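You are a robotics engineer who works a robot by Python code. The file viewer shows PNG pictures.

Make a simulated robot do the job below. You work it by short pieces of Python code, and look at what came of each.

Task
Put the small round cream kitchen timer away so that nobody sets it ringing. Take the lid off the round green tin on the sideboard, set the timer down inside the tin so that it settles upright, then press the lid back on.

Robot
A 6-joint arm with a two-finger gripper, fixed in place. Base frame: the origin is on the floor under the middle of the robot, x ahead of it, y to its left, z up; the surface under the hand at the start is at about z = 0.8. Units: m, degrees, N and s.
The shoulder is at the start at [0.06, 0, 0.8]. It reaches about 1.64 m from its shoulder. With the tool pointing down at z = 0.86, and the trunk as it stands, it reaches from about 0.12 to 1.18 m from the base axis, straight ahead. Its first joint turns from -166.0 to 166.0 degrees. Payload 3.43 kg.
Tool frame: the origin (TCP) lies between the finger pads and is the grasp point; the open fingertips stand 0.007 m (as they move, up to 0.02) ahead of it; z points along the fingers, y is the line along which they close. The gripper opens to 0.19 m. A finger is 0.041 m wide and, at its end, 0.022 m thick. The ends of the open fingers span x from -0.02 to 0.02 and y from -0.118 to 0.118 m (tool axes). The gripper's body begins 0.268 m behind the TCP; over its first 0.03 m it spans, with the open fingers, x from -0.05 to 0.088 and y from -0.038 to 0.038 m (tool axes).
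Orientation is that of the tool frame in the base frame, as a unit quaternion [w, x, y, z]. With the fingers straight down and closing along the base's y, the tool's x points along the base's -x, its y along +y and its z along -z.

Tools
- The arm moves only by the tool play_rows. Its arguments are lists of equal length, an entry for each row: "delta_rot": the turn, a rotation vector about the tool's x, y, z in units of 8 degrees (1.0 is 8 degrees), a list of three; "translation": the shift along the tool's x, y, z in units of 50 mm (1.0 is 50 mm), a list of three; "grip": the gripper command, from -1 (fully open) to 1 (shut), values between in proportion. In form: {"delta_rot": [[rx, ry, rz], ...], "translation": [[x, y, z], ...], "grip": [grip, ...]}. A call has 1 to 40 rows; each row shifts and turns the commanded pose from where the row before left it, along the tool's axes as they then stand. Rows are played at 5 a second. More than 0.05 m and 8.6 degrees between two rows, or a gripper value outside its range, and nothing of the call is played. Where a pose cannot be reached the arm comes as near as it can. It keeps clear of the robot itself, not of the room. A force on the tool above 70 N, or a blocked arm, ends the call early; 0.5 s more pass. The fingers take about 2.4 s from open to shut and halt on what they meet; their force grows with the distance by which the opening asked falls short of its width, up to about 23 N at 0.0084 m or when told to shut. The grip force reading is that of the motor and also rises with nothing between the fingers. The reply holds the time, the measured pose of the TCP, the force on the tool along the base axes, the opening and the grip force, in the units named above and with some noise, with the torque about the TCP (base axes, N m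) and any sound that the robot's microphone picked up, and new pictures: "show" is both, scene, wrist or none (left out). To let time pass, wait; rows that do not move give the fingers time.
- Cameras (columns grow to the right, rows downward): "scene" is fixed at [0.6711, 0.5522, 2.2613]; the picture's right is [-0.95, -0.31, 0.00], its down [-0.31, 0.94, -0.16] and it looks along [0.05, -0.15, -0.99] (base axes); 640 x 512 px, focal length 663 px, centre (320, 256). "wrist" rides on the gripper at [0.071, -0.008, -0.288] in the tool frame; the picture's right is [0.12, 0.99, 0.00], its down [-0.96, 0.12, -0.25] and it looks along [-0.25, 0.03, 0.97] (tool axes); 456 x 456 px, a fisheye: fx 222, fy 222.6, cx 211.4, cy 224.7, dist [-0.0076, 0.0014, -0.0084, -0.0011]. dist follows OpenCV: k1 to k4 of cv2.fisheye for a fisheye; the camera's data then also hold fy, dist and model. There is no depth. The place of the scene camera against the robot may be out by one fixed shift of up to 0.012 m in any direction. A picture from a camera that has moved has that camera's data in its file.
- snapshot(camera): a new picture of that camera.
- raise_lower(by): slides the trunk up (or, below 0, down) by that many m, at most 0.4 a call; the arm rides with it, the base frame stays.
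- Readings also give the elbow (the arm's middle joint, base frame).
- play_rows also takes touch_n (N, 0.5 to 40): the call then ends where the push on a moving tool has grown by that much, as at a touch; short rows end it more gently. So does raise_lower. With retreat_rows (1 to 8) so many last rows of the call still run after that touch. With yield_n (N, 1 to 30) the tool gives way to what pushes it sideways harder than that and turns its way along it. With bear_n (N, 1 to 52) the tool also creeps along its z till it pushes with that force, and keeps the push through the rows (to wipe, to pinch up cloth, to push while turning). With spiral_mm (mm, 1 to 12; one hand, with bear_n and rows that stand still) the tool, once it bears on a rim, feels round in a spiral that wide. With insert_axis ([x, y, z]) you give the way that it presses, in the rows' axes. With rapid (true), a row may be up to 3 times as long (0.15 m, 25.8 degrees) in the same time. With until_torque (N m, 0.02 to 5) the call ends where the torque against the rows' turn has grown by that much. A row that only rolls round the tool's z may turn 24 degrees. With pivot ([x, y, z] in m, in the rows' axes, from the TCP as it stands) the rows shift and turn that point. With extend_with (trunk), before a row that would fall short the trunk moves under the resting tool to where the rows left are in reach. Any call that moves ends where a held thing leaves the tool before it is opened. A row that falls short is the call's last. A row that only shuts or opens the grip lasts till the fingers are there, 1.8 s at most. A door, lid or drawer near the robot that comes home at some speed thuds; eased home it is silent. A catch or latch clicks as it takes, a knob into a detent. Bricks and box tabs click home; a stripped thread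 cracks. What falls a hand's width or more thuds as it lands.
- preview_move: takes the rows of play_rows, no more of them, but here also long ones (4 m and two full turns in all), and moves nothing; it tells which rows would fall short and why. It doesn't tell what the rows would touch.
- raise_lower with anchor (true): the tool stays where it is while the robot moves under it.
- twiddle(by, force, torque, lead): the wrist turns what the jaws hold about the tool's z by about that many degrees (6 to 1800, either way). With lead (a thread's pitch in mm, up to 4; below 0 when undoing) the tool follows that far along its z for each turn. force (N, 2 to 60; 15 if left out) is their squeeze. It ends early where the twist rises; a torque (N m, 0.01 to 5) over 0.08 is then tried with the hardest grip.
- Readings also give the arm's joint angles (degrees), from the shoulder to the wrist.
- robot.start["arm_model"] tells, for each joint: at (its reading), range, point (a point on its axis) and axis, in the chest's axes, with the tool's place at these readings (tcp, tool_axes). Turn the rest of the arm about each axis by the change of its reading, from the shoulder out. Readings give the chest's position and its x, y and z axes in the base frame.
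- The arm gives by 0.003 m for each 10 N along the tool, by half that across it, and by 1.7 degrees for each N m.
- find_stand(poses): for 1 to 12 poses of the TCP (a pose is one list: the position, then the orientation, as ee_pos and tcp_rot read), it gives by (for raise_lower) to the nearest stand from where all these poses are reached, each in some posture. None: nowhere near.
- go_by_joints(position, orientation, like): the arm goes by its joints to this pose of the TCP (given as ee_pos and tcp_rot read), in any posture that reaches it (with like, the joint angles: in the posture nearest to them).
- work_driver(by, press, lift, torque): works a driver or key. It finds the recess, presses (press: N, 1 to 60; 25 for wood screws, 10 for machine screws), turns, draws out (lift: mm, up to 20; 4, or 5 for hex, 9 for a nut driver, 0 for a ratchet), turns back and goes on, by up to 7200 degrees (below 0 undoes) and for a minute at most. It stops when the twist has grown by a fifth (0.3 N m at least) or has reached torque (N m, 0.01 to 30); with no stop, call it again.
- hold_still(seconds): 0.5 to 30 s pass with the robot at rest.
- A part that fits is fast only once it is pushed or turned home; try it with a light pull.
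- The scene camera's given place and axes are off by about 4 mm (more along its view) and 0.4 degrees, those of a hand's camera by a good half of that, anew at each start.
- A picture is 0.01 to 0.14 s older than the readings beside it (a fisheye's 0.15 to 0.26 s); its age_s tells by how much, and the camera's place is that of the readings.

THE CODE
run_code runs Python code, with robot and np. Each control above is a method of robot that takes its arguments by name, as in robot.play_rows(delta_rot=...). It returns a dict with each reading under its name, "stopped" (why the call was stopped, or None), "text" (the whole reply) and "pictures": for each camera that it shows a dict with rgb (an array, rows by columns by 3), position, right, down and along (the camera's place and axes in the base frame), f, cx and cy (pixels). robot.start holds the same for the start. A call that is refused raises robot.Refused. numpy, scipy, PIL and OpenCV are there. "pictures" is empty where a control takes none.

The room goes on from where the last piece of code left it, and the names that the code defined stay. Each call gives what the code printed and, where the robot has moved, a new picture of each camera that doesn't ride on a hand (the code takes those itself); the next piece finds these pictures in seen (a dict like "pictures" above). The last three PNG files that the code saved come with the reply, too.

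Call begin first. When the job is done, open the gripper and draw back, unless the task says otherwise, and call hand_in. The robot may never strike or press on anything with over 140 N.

Request:
begin()

```text
The code runs in /workdir/runs/start0.
time: 0.0
ee_pos: [0.6833, 0.4749, 1.1643]
tcp_rot: [0.0, 0.0, 1.0, 0.0]
wrist_force: [0.3, 0.2, -0.6]
moment: [0.0, 0.01, 0.02]
width: 0.19
gripper_force: 0.1
joint angles: [-37.3, 19.9, 0.0, 60.7, 0.0, 99.4, 37.3]
elbow: [0.2876, 0.1737, 1.4503]
trunk travel left (down, up): [-0.175, 0.065]
chest position: [0.0007, -0.0007, 0.7997]
chest axes: [[1.0, 0.0, -0.0001], [0.0, 1.0, -0.0002], [0.0001, 0.0002, 1.0]]
at 0 s; pictures: scene
```

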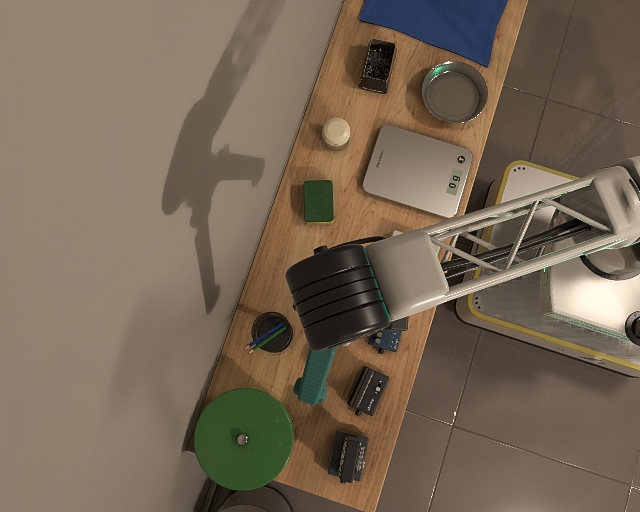

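```python
from PIL import Image
import cv2
print({k:v for k,v in robot.start.items() if k not in('pictures','text')})
def save(p,name,s=2,crop=None):
    im=Image.fromarray(np.asarray(p['rgb']).astype(np.uint8))
    if crop: im=im.crop(crop)
    im=im.resize((int(im.width*s),int(im.height*s)),Image.LANCZOS); im.save(name)
r=robot.snapshot(camera='wrist'); w0=r['pictures']['wrist']
print({k:v for k,v in w0.items() if k!='rgb'})
save(w0,'w.png')
s0=robot.snapshot(camera='scene')['pictures']['scene']
print({k:v for k,v in s0.items() if k!='rgb'})
save(s0,'s.png',2)
```

```text
{'stopped': None, 'time': 0.0, 'ee_pos': [0.6833, 0.4749, 1.1643], 'tcp_rot': [0.0, 0.0, 1.0, 0.0], 'wrist_force': [0.3, 0.2, -0.6], 'moment': [0.0, 0.01, 0.02], 'width': 0.19, 'gripper_force': 0.1, 'joint angles': [-37.3, 19.9, 0.0, 60.7, 0.0, 99.4, 37.3], 'elbow': [0.2876, 0.1737, 1.4503], 'trunk travel left (down, up)': [-0.175, 0.065], 'chest position': [0.0007, -0.0007, 0.7997], 'chest axes': [[1.0, 0.0, -0.0001], [0.0, 1.0, -0.0002], [0.0001, 0.0002, 1.0]], 'arm_model': {'at': [-37.34, 19.9, 0.0, 60.73, -0.01, 99.38, 37.34], 'range': [[-164.0, 164.0], [-84.0, 118.0], [0.0, 0.0], [2.0, 147.0], [-164.0, 164.0], [-115.0, 115.0], [-172.0, 172.0]], 'point': [[0.06, -0.0001, -0.2143], [0.0599, -0.0002, 0.0001], [0.1174, 0.0436, 0.1997], [0.287, 0.1729, 0.6493], [0.4094, 0.2663, 0.723], [0.6828, 0.4747, 0.7798], [0.6828, 0.4748, 0.7098]], 'axis': [[0.0001, 0.0002, -1.0], [-0.6065, 0.7951, 0.0001], [0.0, 0.0, 0.0], [-0.6065, 0.7951, 0.0001], [0.7845, 0.5984, 0.163], [-0.6065, 0.7951, 0.0001], [0.0, 0.0001, -1.0]], 'slides': [False, False, False, False, False, False, False], 'tcp': [0.6828, 0.4748, 0.3648], 'tool_axes': [[-1.0, 0.0, 0.0], [0.0, 1.0, 0.0001], [0.0, 0.0001, -1.0]]}}
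{'position': array([0.6119, 0.466 , 1.4501]), 'right': array([-0.1182,  0.993 , -0.001 ]), 'down': array([0.9622, 0.1148, 0.247 ]), 'along': array([ 0.2453,  0.0282, -0.969 ]), 'f': 222.0, 'cx': 211.4, 'cy': 224.7, 'fy': 222.6, 'dist': array([-0.0076,  0.0014, -0.0084, -0.0011]), 'model': 'fisheye', 'age_s': 0.187}
{'position': array([0.6711, 0.5522, 2.2613]), 'right': array([-0.9506, -0.3104,  0.    ]), 'down': array([-0.3064,  0.9382, -0.1608]), 'along': array([ 0.0499, -0.1528, -0.987 ]), 'f': 663.3, 'cx': 320.0, 'cy': 256.0, 'age_s': 0.099}
at 0 s; pictures: w.png, s.png
```

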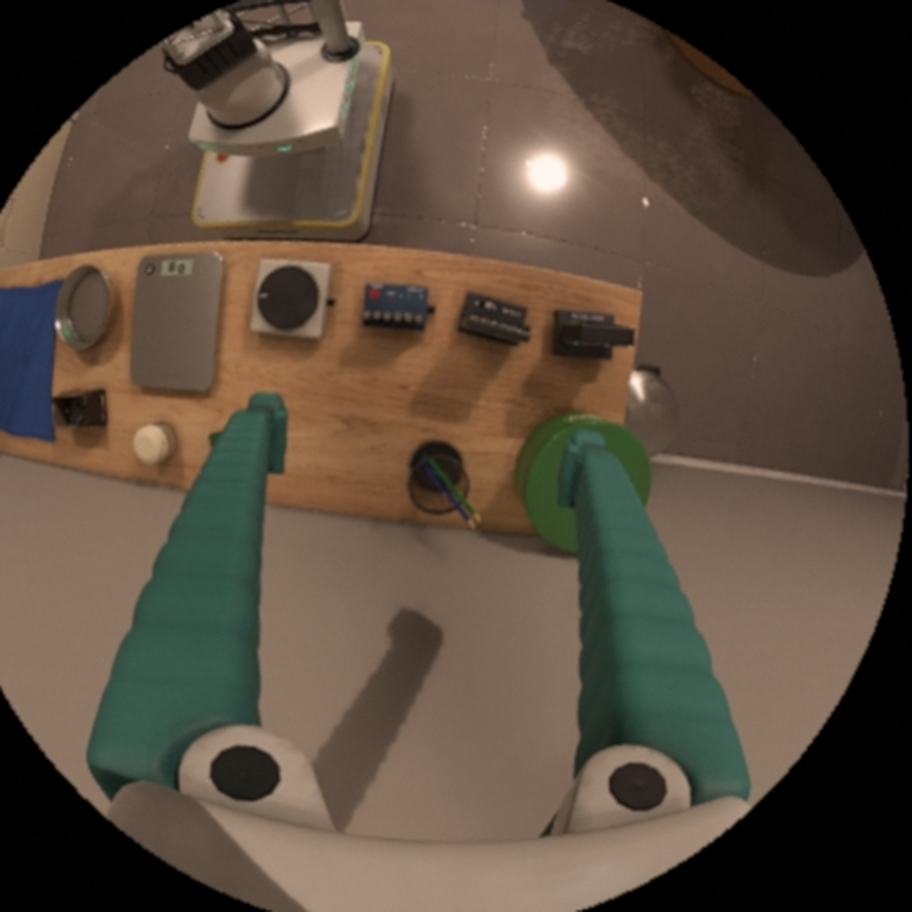

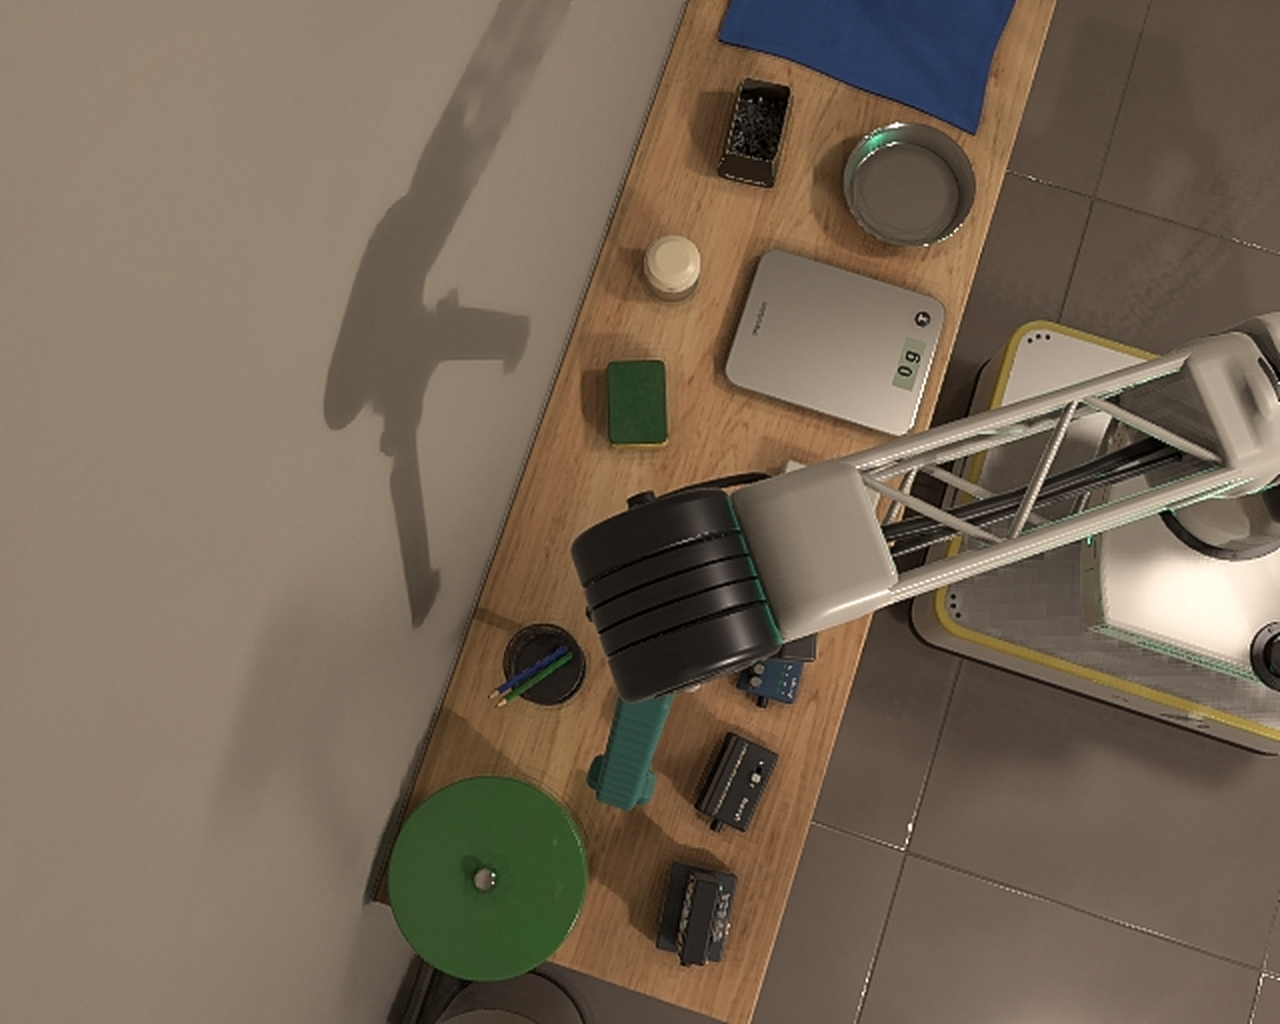

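```python
from scipy.spatial.transform import Rotation as Rot
def ray(p,u,v):
    if p.get('model')=='fisheye':
        K=np.array([[p['f'],0,p['cx']],[0,p['fy'],p['cy']],[0,0,1.]])
        x=(u-p['cx'])/p['f'];y=(v-p['cy'])/p['fy']
        td=np.hypot(x,y);t=td;k=p['dist']
        for i in range(20):
            t=td/(1+k[0]*t**2+k[1]*t**4+k[2]*t**6+k[3]*t**8)
        d=np.array([x/td*np.sin(t),y/td*np.sin(t),np.cos(t)])
    else:
        d=np.array([(u-p['cx'])/p['f'],(v-p['cy'])/p['f'],1.])
    d=d[0]*np.array(p['right'])+d[1]*np.array(p['down'])+d[2]*np.array(p['along'])
    return np.array(p['position']),d/np.linalg.norm(d)
def onz(p,u,v,z):
    o,d=ray(p,u,v);return o+d*(z-o[2])/d[2]
def proj(p,P):
    P=np.atleast_2d(P)-np.array(p['position'])
    x=P@np.array(p['right']);y=P@np.array(p['down']);z=P@np.array(p['along'])
    if p.get('model')=='fisheye':
        r=np.hypot(x,y);t=np.arctan2(r,z);k=p['dist']
        td=t*(1+k[0]*t**2+k[1]*t**4+k[2]*t**6+k[3]*t**8)
        return np.c_[p['cx']+p['f']*td*x/r,p['cy']+p['fy']*td*y/r]
    return np.c_[p['cx']+p['f']*x/z,p['cy']+p['f']*y/z]
def tri(obs):
    A=np.zeros((3,3));b=np.zeros(3)
    for p,u,v in obs:
        o,d=ray(p,u,v);M=np.eye(3)-np.outer(d,d);A+=M;b+=M@o
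    X=np.linalg.solve(A,b)
    return X,[ (proj(p,X)[0]-[u,v]).round(1) for p,u,v in obs]
np.set_printoptions(precision=4,suppress=True)
print('timer',tri([(s0,336,131),(w0,75,222)]))
for z in (0.8,0.9,0.95,1.0):
    print(z,'knob',onz(s0,242.5,439.5,z),onz(s0,194,439,z),onz(s0,294,439,z))
print('corner',tri([(s0,376,513),(w0,321,145)]))
for n,(u,v) in dict(c1=(187,451),c2=(343,0),c3=(527,0),c4=(376,511),pen=(272,332),sponge=(318,202),timer=(336,136)).items(): print(n,onz(s0,u,v,0.8))
save(s0,'s.png',6,(170,360,330,512)); save(s0,'s2.png',8,(290,90,390,180))
```

```text
timer (array([0.7955, 0.0666, 0.8791]), [array([-1.1,  0.4]), array([-0.4, -0.7])])
0.8 knob [0.7791 0.7548 0.8   ] [0.8779 0.786  0.8   ] [0.6748 0.7197 0.8   ]
0.9 knob [0.7717 0.7409 0.9   ] [0.8637 0.77   0.9   ] [0.6746 0.7082 0.9   ]
0.95 knob [0.768 0.734 0.95 ] [0.8567 0.762  0.95  ] [0.6744 0.7025 0.95  ]
1.0 knob [0.7643 0.7271 1.    ] [0.8496 0.754  1.    ] [0.6743 0.6968 1.    ]
corner (array([0.464 , 0.8179, 0.7566]), [array([-3.1, -0.5]), array([-0., -2.])])
c1 [0.8836 0.8139 0.8   ]
c2 [ 0.8847 -0.2783  0.8   ]
c3 [ 0.4681 -0.4143  0.8   ]
c4 [0.4647 0.8053 0.8   ]
pen [0.7926 0.519  0.8   ]
sponge [0.7877 0.2097 0.8   ]
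timer [0.7968 0.0488 0.8   ]
at 0 s; pictures: s.png, s2.png
```

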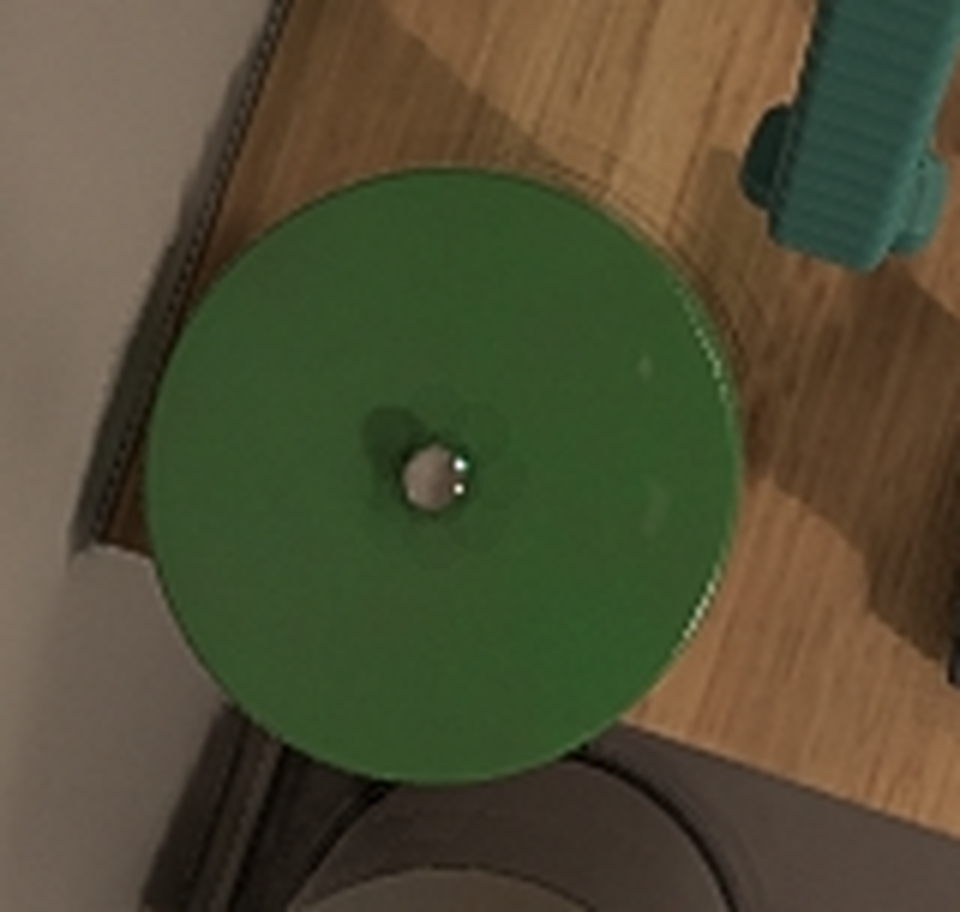

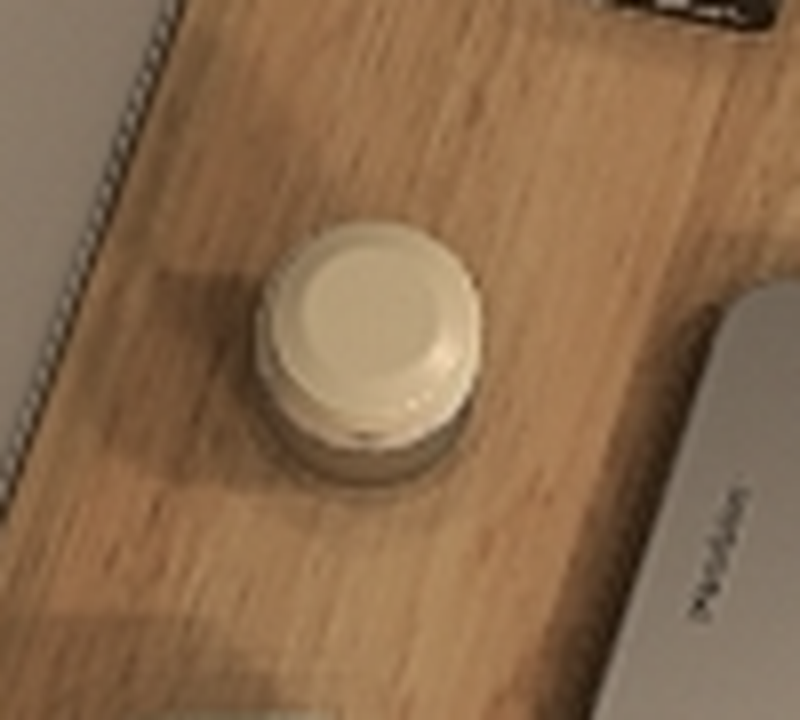

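```python
S={'r':robot.start,'g':-1.0}
def q2R(q): return Rot.from_quat([q[1],q[2],q[3],q[0]])
DOWN=q2R([0,0,1,0])
def yaw(a): return Rot.from_euler('z',a,degrees=True)*DOWN
def brief(r):
    R=q2R(r['tcp_rot']); e=(R*DOWN.inv()).as_rotvec(degrees=True)
    print('t',r['time'],'pos',r['ee_pos'],'rot',e.round(1),'F',r['wrist_force'],'M',r['moment'],'w',r['width'],'gf',r['gripper_force'],'stop',r['stopped'])
    t=r['text']
    for l in t.split('\n'):
        if not any(l.startswith(k) for k in('time','ee_pos','tcp_rot','wrist_force','moment','width','gripper_force','joint angles','elbow','trunk travel','chest')): print('   >',l)
def rows_to(P,R=None,step=0.03,rstep=6,g=None,hold=0):
    r=S['r'];p0=np.array(r['ee_pos']);R0=q2R(r['tcp_rot'])
    if R is None:R=R0
    P=np.array(P,float);rv=(R0.inv()*R).as_rotvec(degrees=True)
    n=int(max(1,np.ceil(np.linalg.norm(P-p0)/step),np.ceil(np.linalg.norm(rv)/rstep)))
    dr=[];tr=[];Rc=R0
    for i in range(n):
        tr.append((Rc.inv().apply((P-p0)/n)/0.05).tolist());dr.append((rv/n/8).tolist())
        Rc=Rc*Rot.from_rotvec(rv/n,degrees=True)
    for i in range(hold): tr.append([0,0,0]);dr.append([0,0,0])
    if g is None:g=S['g']
    return dict(delta_rot=dr,translation=tr,grip=[g]*len(dr))
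def move(P,R=None,step=0.03,rstep=6,g=None,hold=0,**kw):
    a=rows_to(P,R,step,rstep,g,hold)
    if g is not None:S['g']=g
    r=robot.play_rows(**a,**kw);S['r']=r;brief(r);return r
def grip(g,n=3):
    S['g']=g
    r=robot.play_rows(delta_rot=[[0,0,0]]*n,translation=[[0,0,0]]*n,grip=[g]*n);S['r']=r;brief(r);return r
def still(s=0.6):
    r=robot.hold_still(seconds=s);S['r']=r;brief(r);return r
def snap(c='wrist'):
    return robot.snapshot(camera=c)['pictures'][c]
def gw(w): return 1-2*w/0.19
print(robot.preview_move(**rows_to([0.72,0.72,1.16],DOWN))['text'])
move([0.72,0.72,1.16],DOWN);still()
w1=snap();save(w1,'w.png',2.5)
```

```text
would fall short: row 8, 9 (row 8: joint 5 at its end (1 is at the shoulder); short by 0.019 m and 0.0 degrees; the last pose is in reach with the trunk moved by 0.05 m; with extend_with the robot looks for a place from which the rows are in reach)
t 2.1 pos [0.713, 0.673, 1.1598] rot [ 0.2 -0.3  0. ] F [-1.1, -0.1, 0.2] M [0.01, -0.01, -0.02] w 0.19 gf 0.0 stop None
   > out of reach, approached as far as the arm can: row 8 (row 8: joint 5 at its end (1 is at the shoulder); short by 0.019 m and 0.0 degrees)
   > joints allow a turn about the tool's z of: [120.0, -210.0]
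t 2.7 pos [0.7131, 0.6729, 1.1596] rot [ 0.2 -0.2  0. ] F [0.2, 0.1, -0.4] M [0.02, 0.0, 0.01] w 0.19 gf 0.0 stop None
   > mean force: [-0.04, -0.35, 0.15]
at 3 s; pictures: scene, w.png
```

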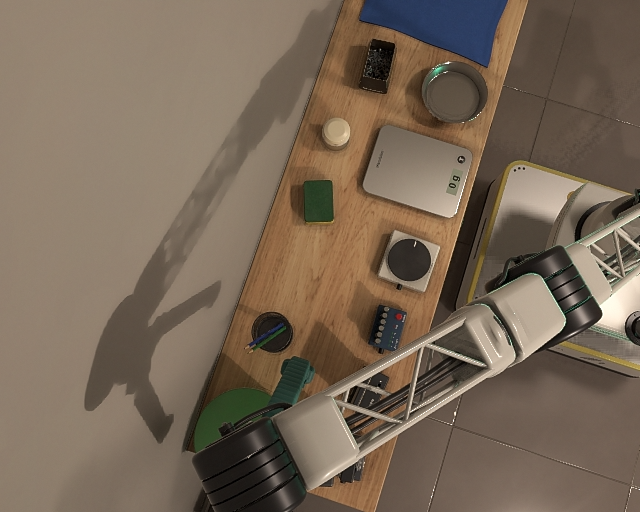

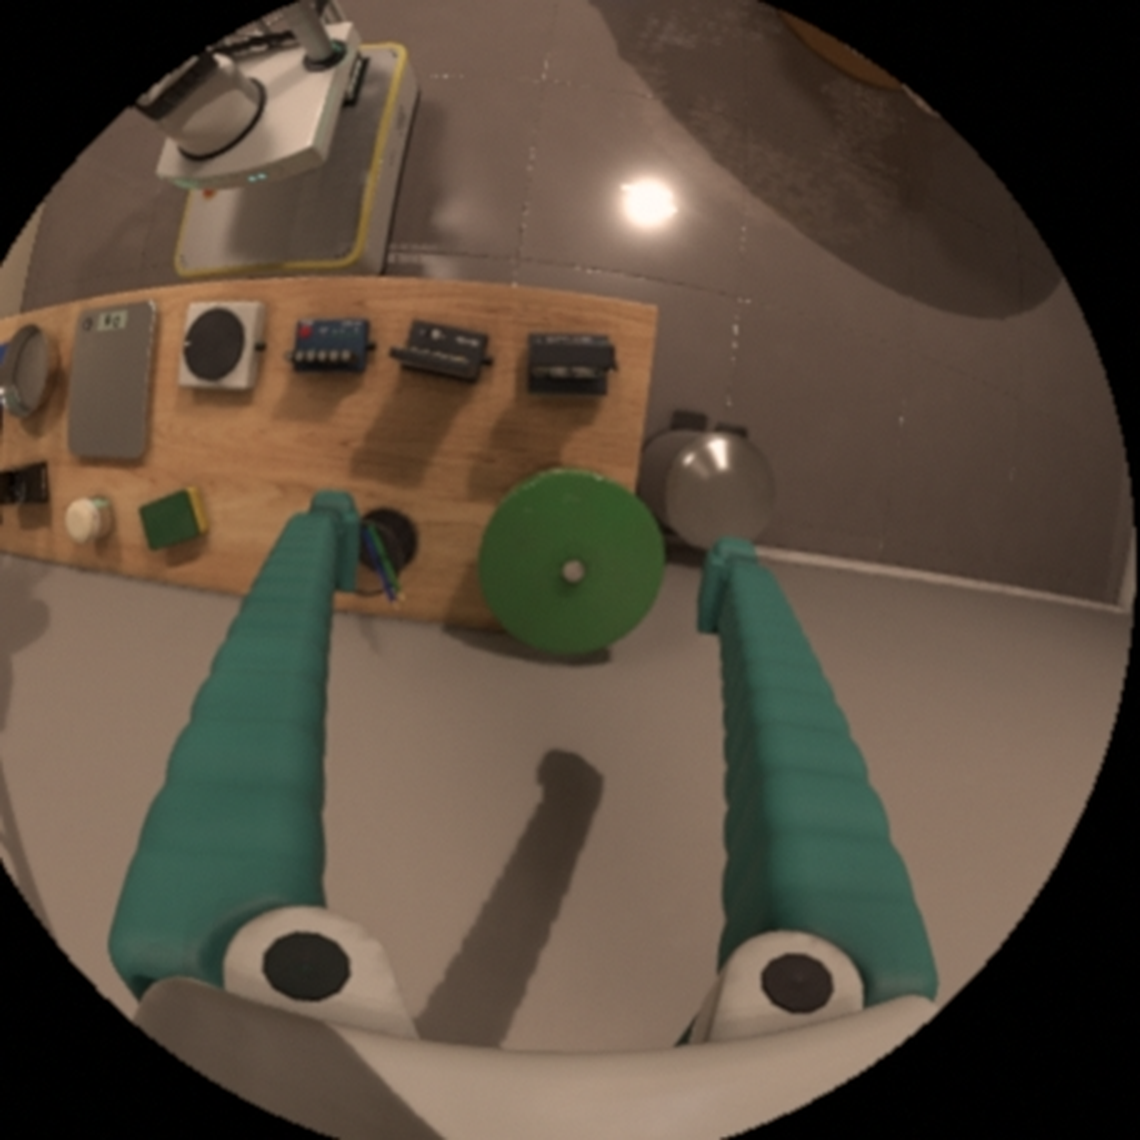

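```python
print(tri([(s0,242.5,439.5),(w1,573/2.5-0.5,571/2.5-0.5)]))
print('timer',tri([(s0,336,130),(w0,74,222),(w1,82/2.5,521/2.5)]))
print('corner',tri([(w0,320.5,145),(w1,657/2.5,306/2.5)]))
def green_edge(p,c,rmin,rmax):
    im=np.asarray(p['rgb']).astype(np.float32)
    g=(im[...,1]-im[...,0])/(im.sum(2)+20)
    return g
for z in (1.0,1.04,1.08,1.12,1.16):
    print(z,robot.find_stand(poses=[[0.77,0.735,z,0,0,1,0]])['text'])
save(w1,'w.png',7,(170,170,290,290))
```

```text
(array([0.7655, 0.7248, 0.974 ]), [array([ 1.4, -2.9]), array([2.6, 0.7])])
timer (array([0.8025, 0.0559, 0.859 ]), [array([-2.8, -0.8]), array([ 1.4, -0.4]), array([-1.2, -1.5])])
corner (array([0.4778, 0.8021, 0.7852]), [array([-0.1,  0.2]), array([ 0.1, -0.2])])
1.0 by: None
1.04 by: None
1.08 by: None
1.12 by: None
1.16 by: None
at 3 s; pictures: scene, w.png
```

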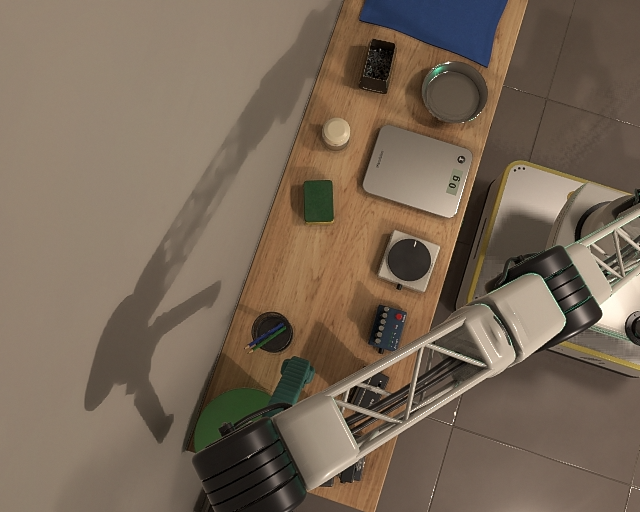

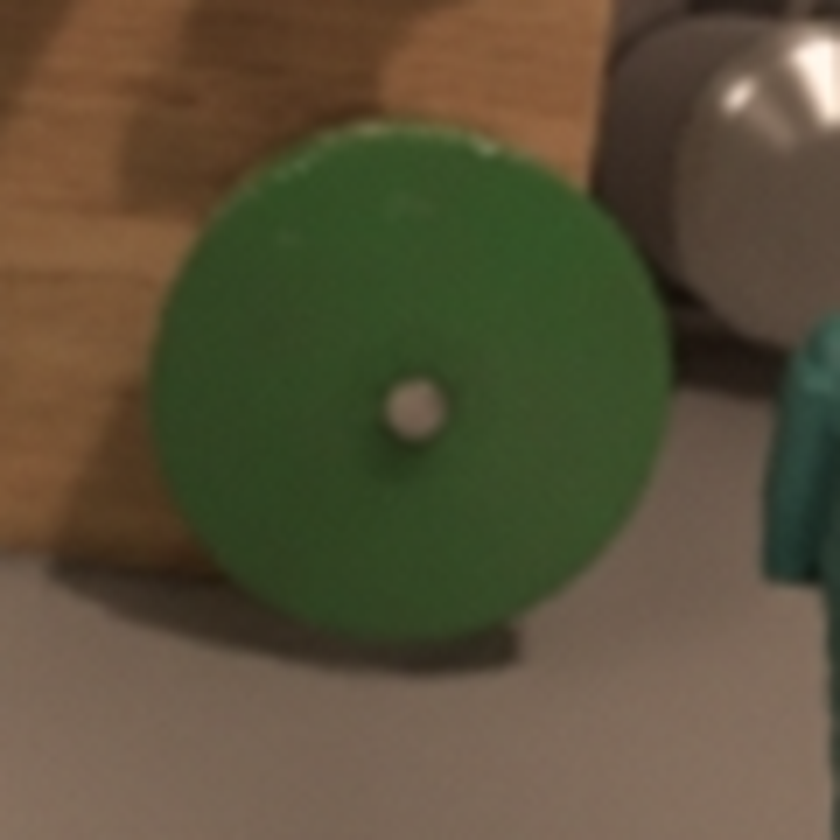

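```python
print(S['r']['text'])
for z in (0.84,0.88,0.92,0.96,1.0,1.04,1.08):
    print(z,robot.find_stand(poses=[[0.768,0.727,z,0,0,1,0]])['text'],'|',robot.preview_move(**rows_to([0.768,0.727,z],DOWN,step=1))['text'])
```

```text
time: 2.7
ee_pos: [0.7131, 0.6729, 1.1596]
tcp_rot: [0.002, 0.0, 1.0, 0.002]
wrist_force: [0.2, 0.1, -0.4]
mean force: [-0.04, -0.35, 0.15]
moment: [0.02, 0.0, 0.01]
width: 0.19
gripper_force: 0.0
joint angles: [-45.8, 40.5, 0.0, 23.6, 0.1, 115.7, 45.9]
elbow: [0.4042, 0.3541, 1.3088]
trunk travel left (down, up): [-0.175, 0.065]
chest position: [0.0008, -0.0006, 0.7997]
chest axes: [[1.0, 0.0, -0.0001], [0.0, 1.0, -0.0004], [0.0001, 0.0004, 1.0]]
0.84 by: 0.0 | every row is in reach
0.88 by: 0.0 | every row is in reach
0.92 by: 0.0 | every row is in reach
0.96 by: None | every row is in reach
1.0 by: None | every row is in reach
1.04 by: None | every row is in reach
1.08 by: None | would fall short: row 1 (row 1: joint 5 at its end (1 is at the shoulder); short by 0.013 m and 1.0 degrees; the last pose is in reach with the trunk moved by 0.05 m; with extend_with the robot looks for a place from which the rows are in reach)
at 3 s; pictures: scene
```

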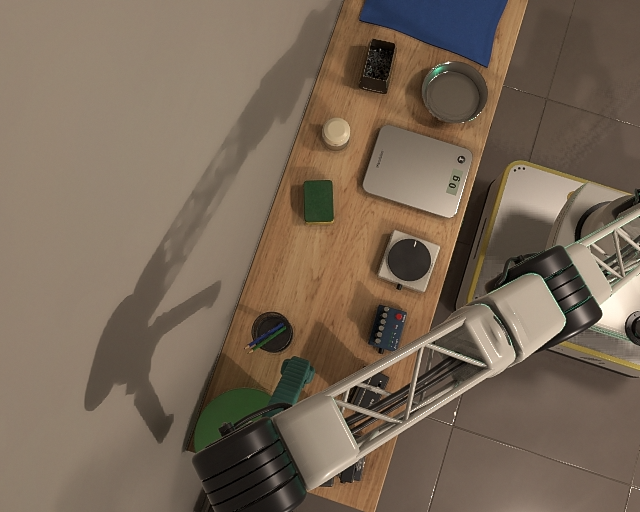

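```python
r=robot.raise_lower(by=0.06);S['r']=r;brief(r)
R=Rot.from_euler('x',25,degrees=True)*DOWN
print(R.apply([0,0,1]))
a=rows_to([0.68,0.52,1.10],R);print(robot.preview_move(**a)['text'])
move([0.68,0.52,1.18],R);still()
w2=snap();save(w2,'w.png',2.5)
```

```text
t 4.0 pos [0.7133, 0.6742, 1.2191] rot [ 0.2 -0.2  0. ] F [-0.2, 0.5, 0.2] M [-0.01, -0.01, 0.02] w 0.19 gf 0.0 stop None
[ 0.      0.4226 -0.9063]
every row is in reach
t 6.1 pos [0.6786, 0.5198, 1.1829] rot [25.3  0.1 -0.1] F [-0.3, 0.5, -0.3] M [-0.05, 0.0, -0.01] w 0.19 gf 0.0 stop None
   > joints allow a turn about the tool's z of: [140.0, -190.0]
t 6.7 pos [0.6788, 0.5199, 1.1826] rot [25.1  0.   0. ] F [0.4, -0.3, 0.5] M [0.0, 0.03, 0.02] w 0.19 gf 0.1 stop None
   > mean force: [-0.17, 0.0, -0.05]
at 7 s; pictures: scene, w.png
```

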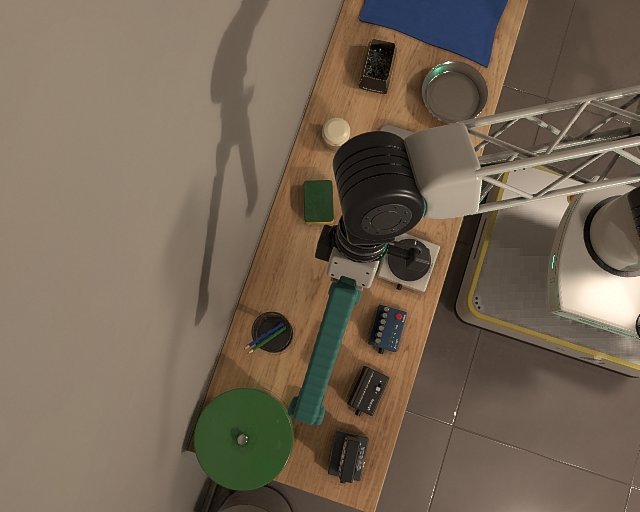

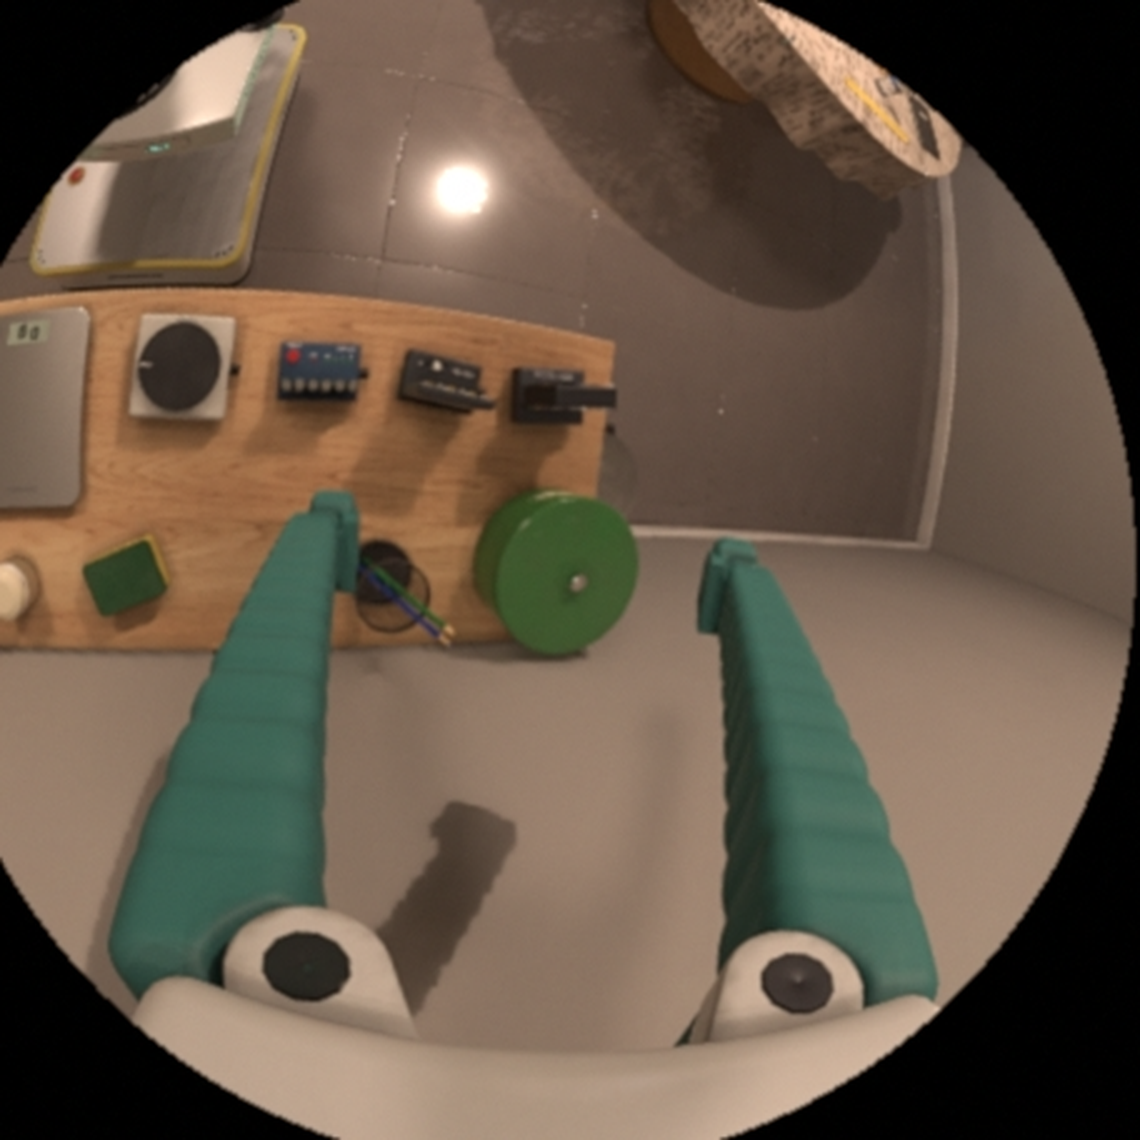

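```python
def px(u,v,s=2.5,o=(0,0)): return (o[0]+(u+.5)/s-.5,o[1]+(v+.5)/s-.5)
print('knob',tri([(w1,*px(573,571)),(w2,*px(578,583))]))
print('pencil',tri([(s0,*px(491,696,2)),(w0,*px(474,526,2)),(w2,*px(447,643))]))
print('pencil2',tri([(s0,*px(499,706,2)),(w0,*px(480,520,2)),(w2,*px(454,633))]))
print('corner',tri([(w0,*px(642,291,2)),(w1,*px(657,306)),(w2,*px(614,342))]))
print('gadget',tri([(w0,*px(632,336,2)),(w1,*px(616,357)),(w2,*px(615,397))]))
print('gadget2',tri([(w0,*px(529,334,2)),(w2,*px(495,404))]))
save(w2,'w.png',7,(140,140,280,280))
s1=seen['scene']; save(s1,'s.png',4,(230,160,470,400))
```

```text
knob (array([0.7855, 0.7282, 0.8999]), [array([-0.1,  0.4]), array([ 0. , -0.3])])
pencil (array([0.8268, 0.5591, 0.9473]), [array([-1.6, -5.2]), array([ 1.9, -0.4]), array([ 1.6, -2. ])])
pencil2 (array([0.8166, 0.5656, 0.9477]), [array([-1.9, -5.5]), array([ 2.1, -0.8]), array([ 1.6, -1.7])])
corner (array([0.4809, 0.798 , 0.7979]), [array([0.3, 0.3]), array([-0.1, -0. ]), array([-0.2, -0.3])])
gadget (array([0.565 , 0.7413, 0.8998]), [array([1. , 0.5]), array([-0.3, -0.3]), array([-0.8, -0.2])])
gadget2 (array([0.5909, 0.5892, 0.9259]), [array([-0.2,  0.9]), array([ 0.2, -0.9])])
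at 7 s; pictures: w.png, s.png
```

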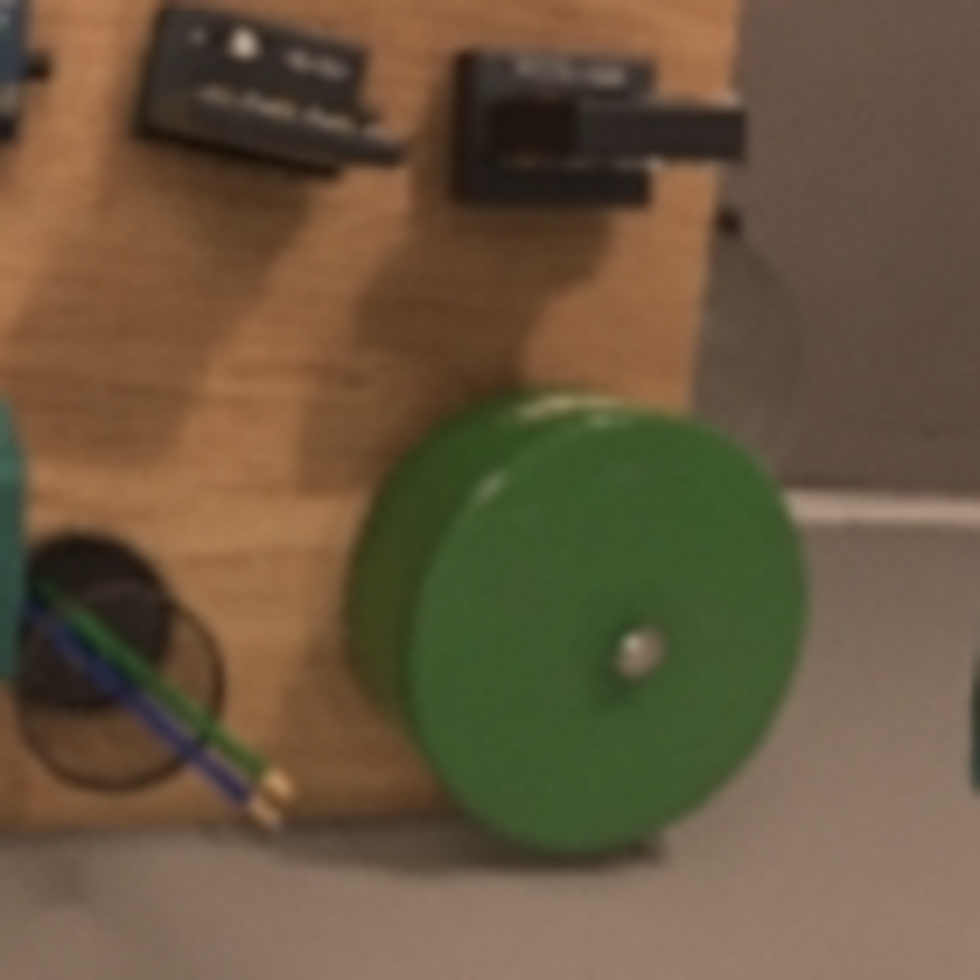

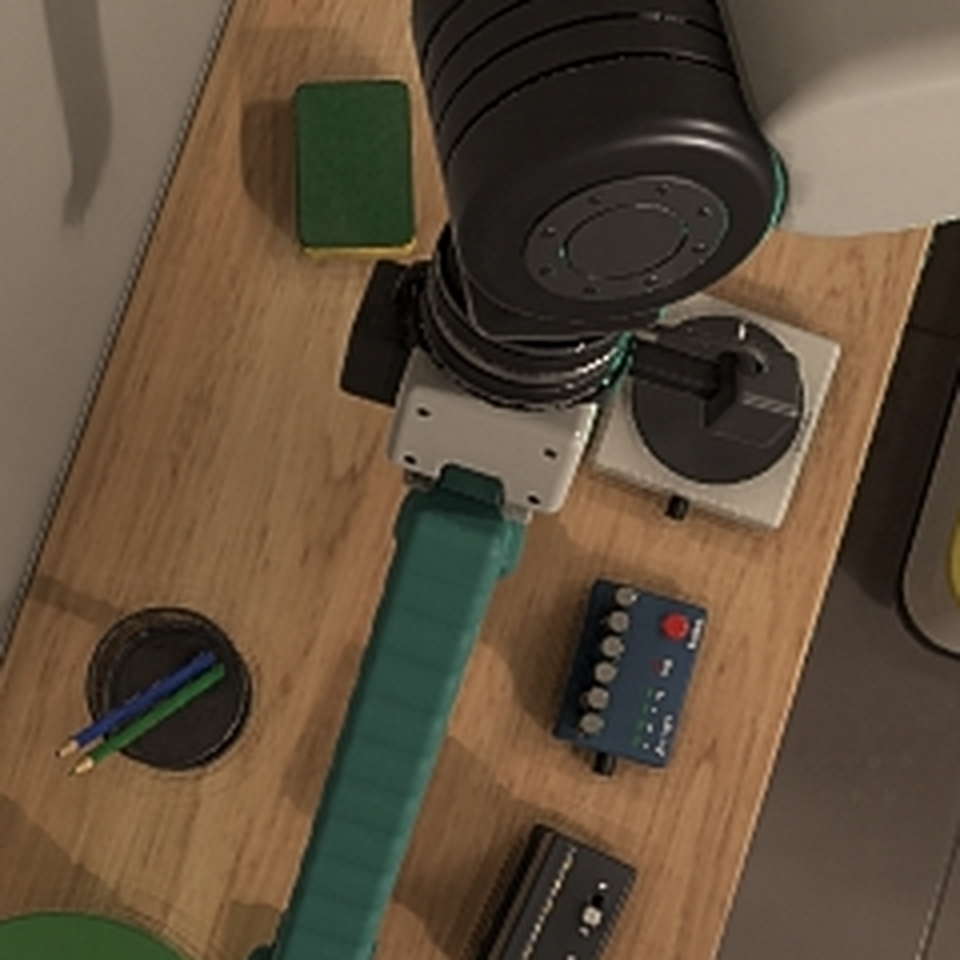

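```python
R=Rot.from_euler('y',-45,degrees=True)*DOWN
print(R.apply([0,0,1]))
a=rows_to([0.73,0.728,1.10],R);t=robot.preview_move(**a)['text'];print(t)
if 'every row' in t:
    move([0.73,0.728,1.10],R)
    a=rows_to([0.75,0.728,0.98],R);t=robot.preview_move(**a)['text'];print(t)
    if 'every row' in t:
        move([0.75,0.728,0.98],R,step=0.02)
    still()
    w3=snap();save(w3,'w.png',2.5);save(w3,'w2.png',7,(140,140,290,290))
```

```text
[ 0.7071  0.     -0.7071]
every row is in reach
t 9.2 pos [0.7291, 0.7267, 1.099] rot [  0.1 -45.3   0.1] F [0.0, 0.1, 0.2] M [-0.01, 0.0, 0.0] w 0.19 gf 0.1 stop None
   > joints allow a turn about the tool's z of: [90.0, -250.0]
every row is in reach
t 11.1 pos [0.7509, 0.7301, 0.9797] rot [ -0.1 -44.9   0.1] F [-0.4, 0.0, -0.1] M [0.03, -0.04, 0.04] w 0.19 gf 0.1 stop None
   > joints allow a turn about the tool's z of: [80.0, -260.0]
t 11.7 pos [0.7513, 0.7305, 0.9796] rot [ -0.1 -44.9   0.1] F [0.7, 0.5, -0.2] M [0.01, 0.0, 0.01] w 0.19 gf 0.0 stop None
   > mean force: [0.02, 0.03, 0.0]
at 12 s; pictures: scene, w.png, w2.png
```

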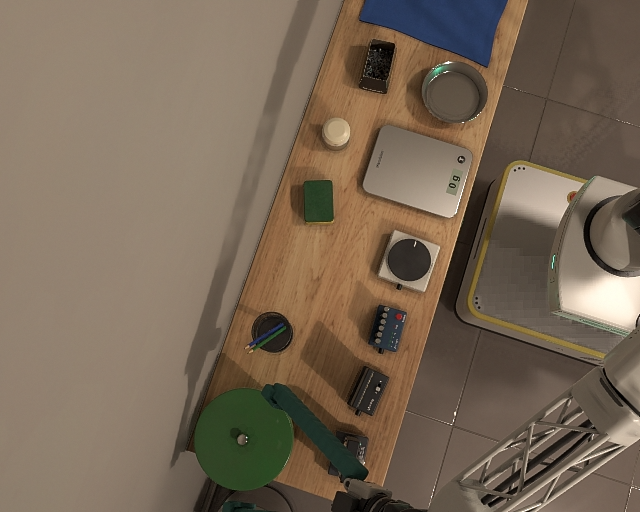

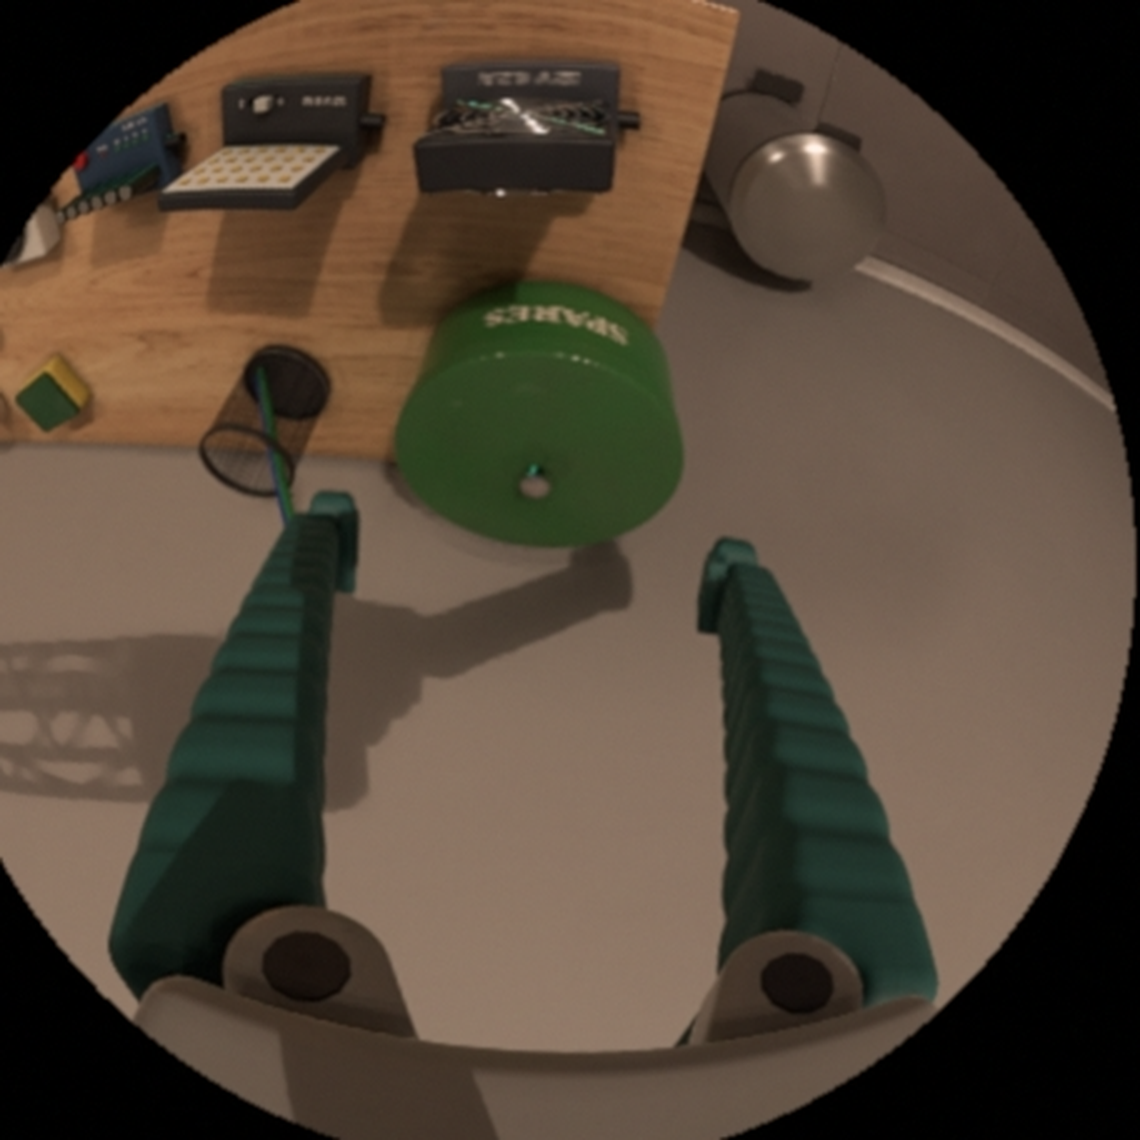

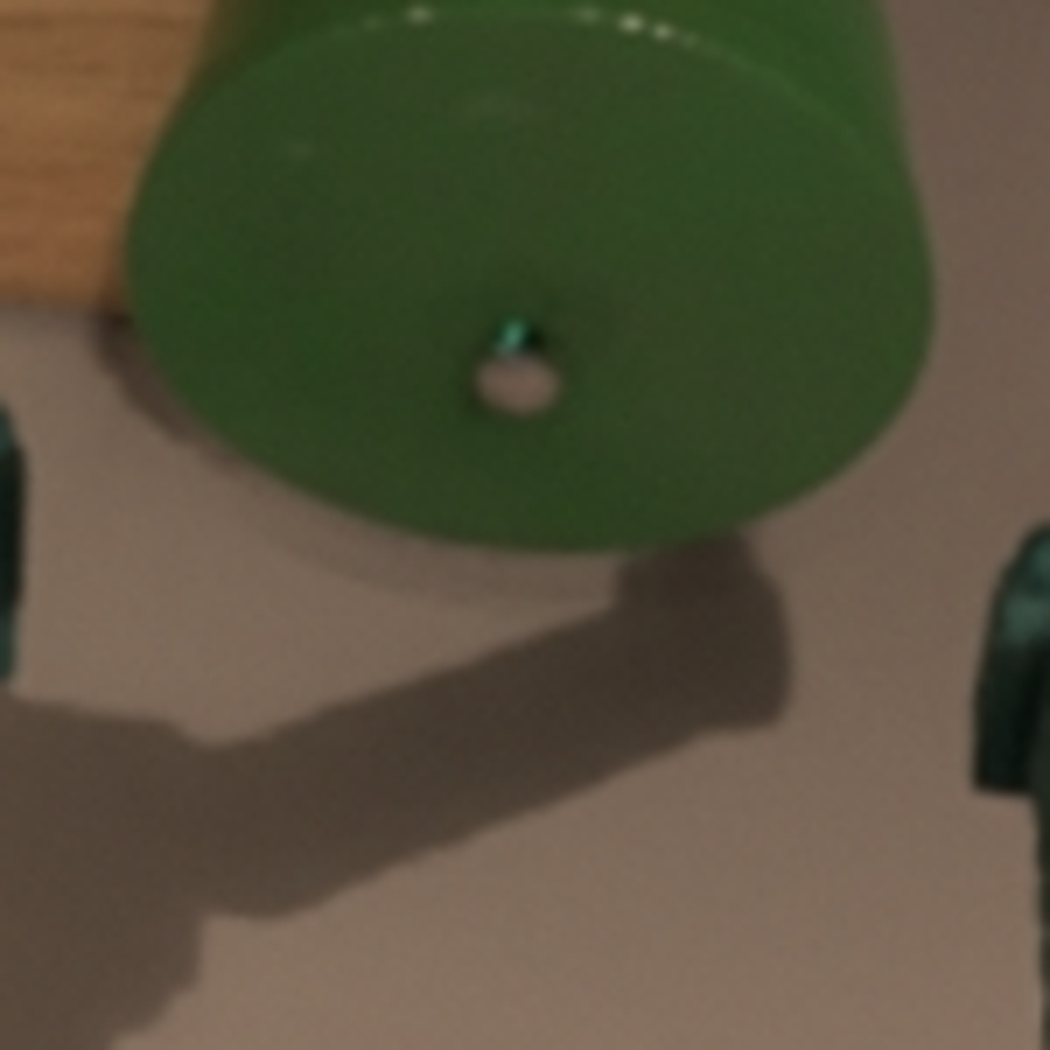

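```python
from scipy.ndimage import map_coordinates
from scipy.optimize import least_squares
from PIL import ImageDraw
print('knob',tri([(w1,*px(573,571)),(w2,*px(640,652,7,(140,140))),(w3,*px(518,383,7,(140,140)))]))
def circ(c,r,n=90,a=None):
    if a is None:a=np.linspace(0,2*np.pi,n,endpoint=False)
    return np.c_[c[0]+r*np.cos(a),c[1]+r*np.sin(a),np.full(len(a),c[2])]
def overlay(p,curves,name,s=6,crop=None):
    im=Image.fromarray(np.asarray(p['rgb']).astype(np.uint8))
    if crop is None:
        U=np.vstack([proj(p,c) for c in curves]);lo=U.min(0)-15;hi=U.max(0)+15
        crop=(int(lo[0]),int(lo[1]),int(hi[0]),int(hi[1]))
    im=im.crop(crop);im=im.resize((im.width*s,im.height*s),Image.BICUBIC);d=ImageDraw.Draw(im)
    for i,c in enumerate(curves):
        for u,v in (proj(p,c)-crop[:2]+.5)*s-.5: d.ellipse([u-1,v-1,u+1,v+1],fill=['red','yellow','cyan','magenta','white'][i%5])
    im.save(name);return crop
def gimg(p):
    im=np.asarray(p['rgb']).astype(np.float32);return im[...,1]-0.5*(im[...,0]+im[...,2])-0.3*(im[...,0]-im[...,2])
def edges(p,c,r,w=5,thr=3):
    G=gimg(p);U=proj(p,circ(c,r));U2=proj(p,circ(c,r*1.02));out=[]
    T=np.roll(U,-1,0)-np.roll(U,1,0);N=np.c_[T[:,1],-T[:,0]];N/=np.linalg.norm(N,axis=1)[:,None];N*=np.sign(((U2-U)*N).sum(1))[:,None]
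    t=np.arange(-w,w+.01,.25)
    for u,n in zip(U,N):
        q=u+t[:,None]*n;g=map_coordinates(G,[q[:,1],q[:,0]],order=1)
        a,b=g[:5].mean(),g[-5:].mean()
        if a>10 and b<3:
            m=(a+b)/2;i=np.where(g<m)[0][0]
            if i>0: out.append(u+n*(t[i-1]+.25*(g[i-1]-m)/(g[i-1]-g[i])))
    return np.array(out)
def fitc(ps,c,r,fixz=False,fixr=False,it=3):
    c=np.array(c,float)
    for k in range(it):
        E=[(p,edges(p,c,r)) for p in ps]
        rays=[ray(p,u,v) for p,e in E for u,v in e];O=np.array([a for a,b in rays]);D=np.array([b for a,b in rays])
        def f(x):
            z=c[2] if fixz else x[2];rr=r if fixr else x[3]
            Q=O+D*((z-O[:,2])/D[:,2])[:,None];return np.hypot(Q[:,0]-x[0],Q[:,1]-x[1])-rr
        s=least_squares(f,[*c,r],loss='cauchy',f_scale=0.001);x=s.x
        c=np.array([x[0],x[1],c[2] if fixz else x[2]]);r=r if fixr else x[3]
    print('fit',c,round(r,4),[len(e) for p,e in E],'mad',np.median(abs(s.fun)).round(5));return c,r
move([0.765,0.728,1.03],Rot.from_euler('y',-45,degrees=True)*DOWN)
move([0.785,0.728,1.0],DOWN);still()
w4=snap()
c,r_=fitc([w1,w2,w3,w4],[0.785,0.728,0.88],0.095)
overlay(w3,[circ(c,r_),circ([c[0],c[1],0.8],r_)],'a.png');overlay(w4,[circ(c,r_),circ([c[0],c[1],0.9],0.011,20)],'b.png')
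```

```text
knob (array([0.785 , 0.7281, 0.902 ]), [array([0. , 0.4]), array([ 0.3, -0.1]), array([-0.5, -0.5])])
t 12.7 pos [0.7636, 0.7263, 1.0295] rot [ -0.2 -44.8   0. ] F [-0.4, 0.6, -0.2] M [-0.02, 0.02, 0.0] w 0.19 gf 0.0 stop None
   > joints allow a turn about the tool's z of: [80.0, -260.0]
t 14.8 pos [0.7848, 0.7274, 1.0005] rot [0.6 0.  0. ] F [-0.3, 0.4, 0.7] M [0.04, -0.05, 0.04] w 0.19 gf 0.0 stop None
   > joints allow a turn about the tool's z of: [120.0, -210.0]
t 15.4 pos [0.7863, 0.7295, 0.9995] rot [0.5 0.  0. ] F [-0.5, -0.3, 0.5] M [0.0, 0.0, -0.03] w 0.19 gf 0.1 stop None
   > mean force: [0.16, -0.21, -0.06]
fit [0.7828 0.7282 0.8873] 0.0983 [90, 71, 68, 90] mad 0.00074
at 15 s; pictures: scene, a.png, b.png
```

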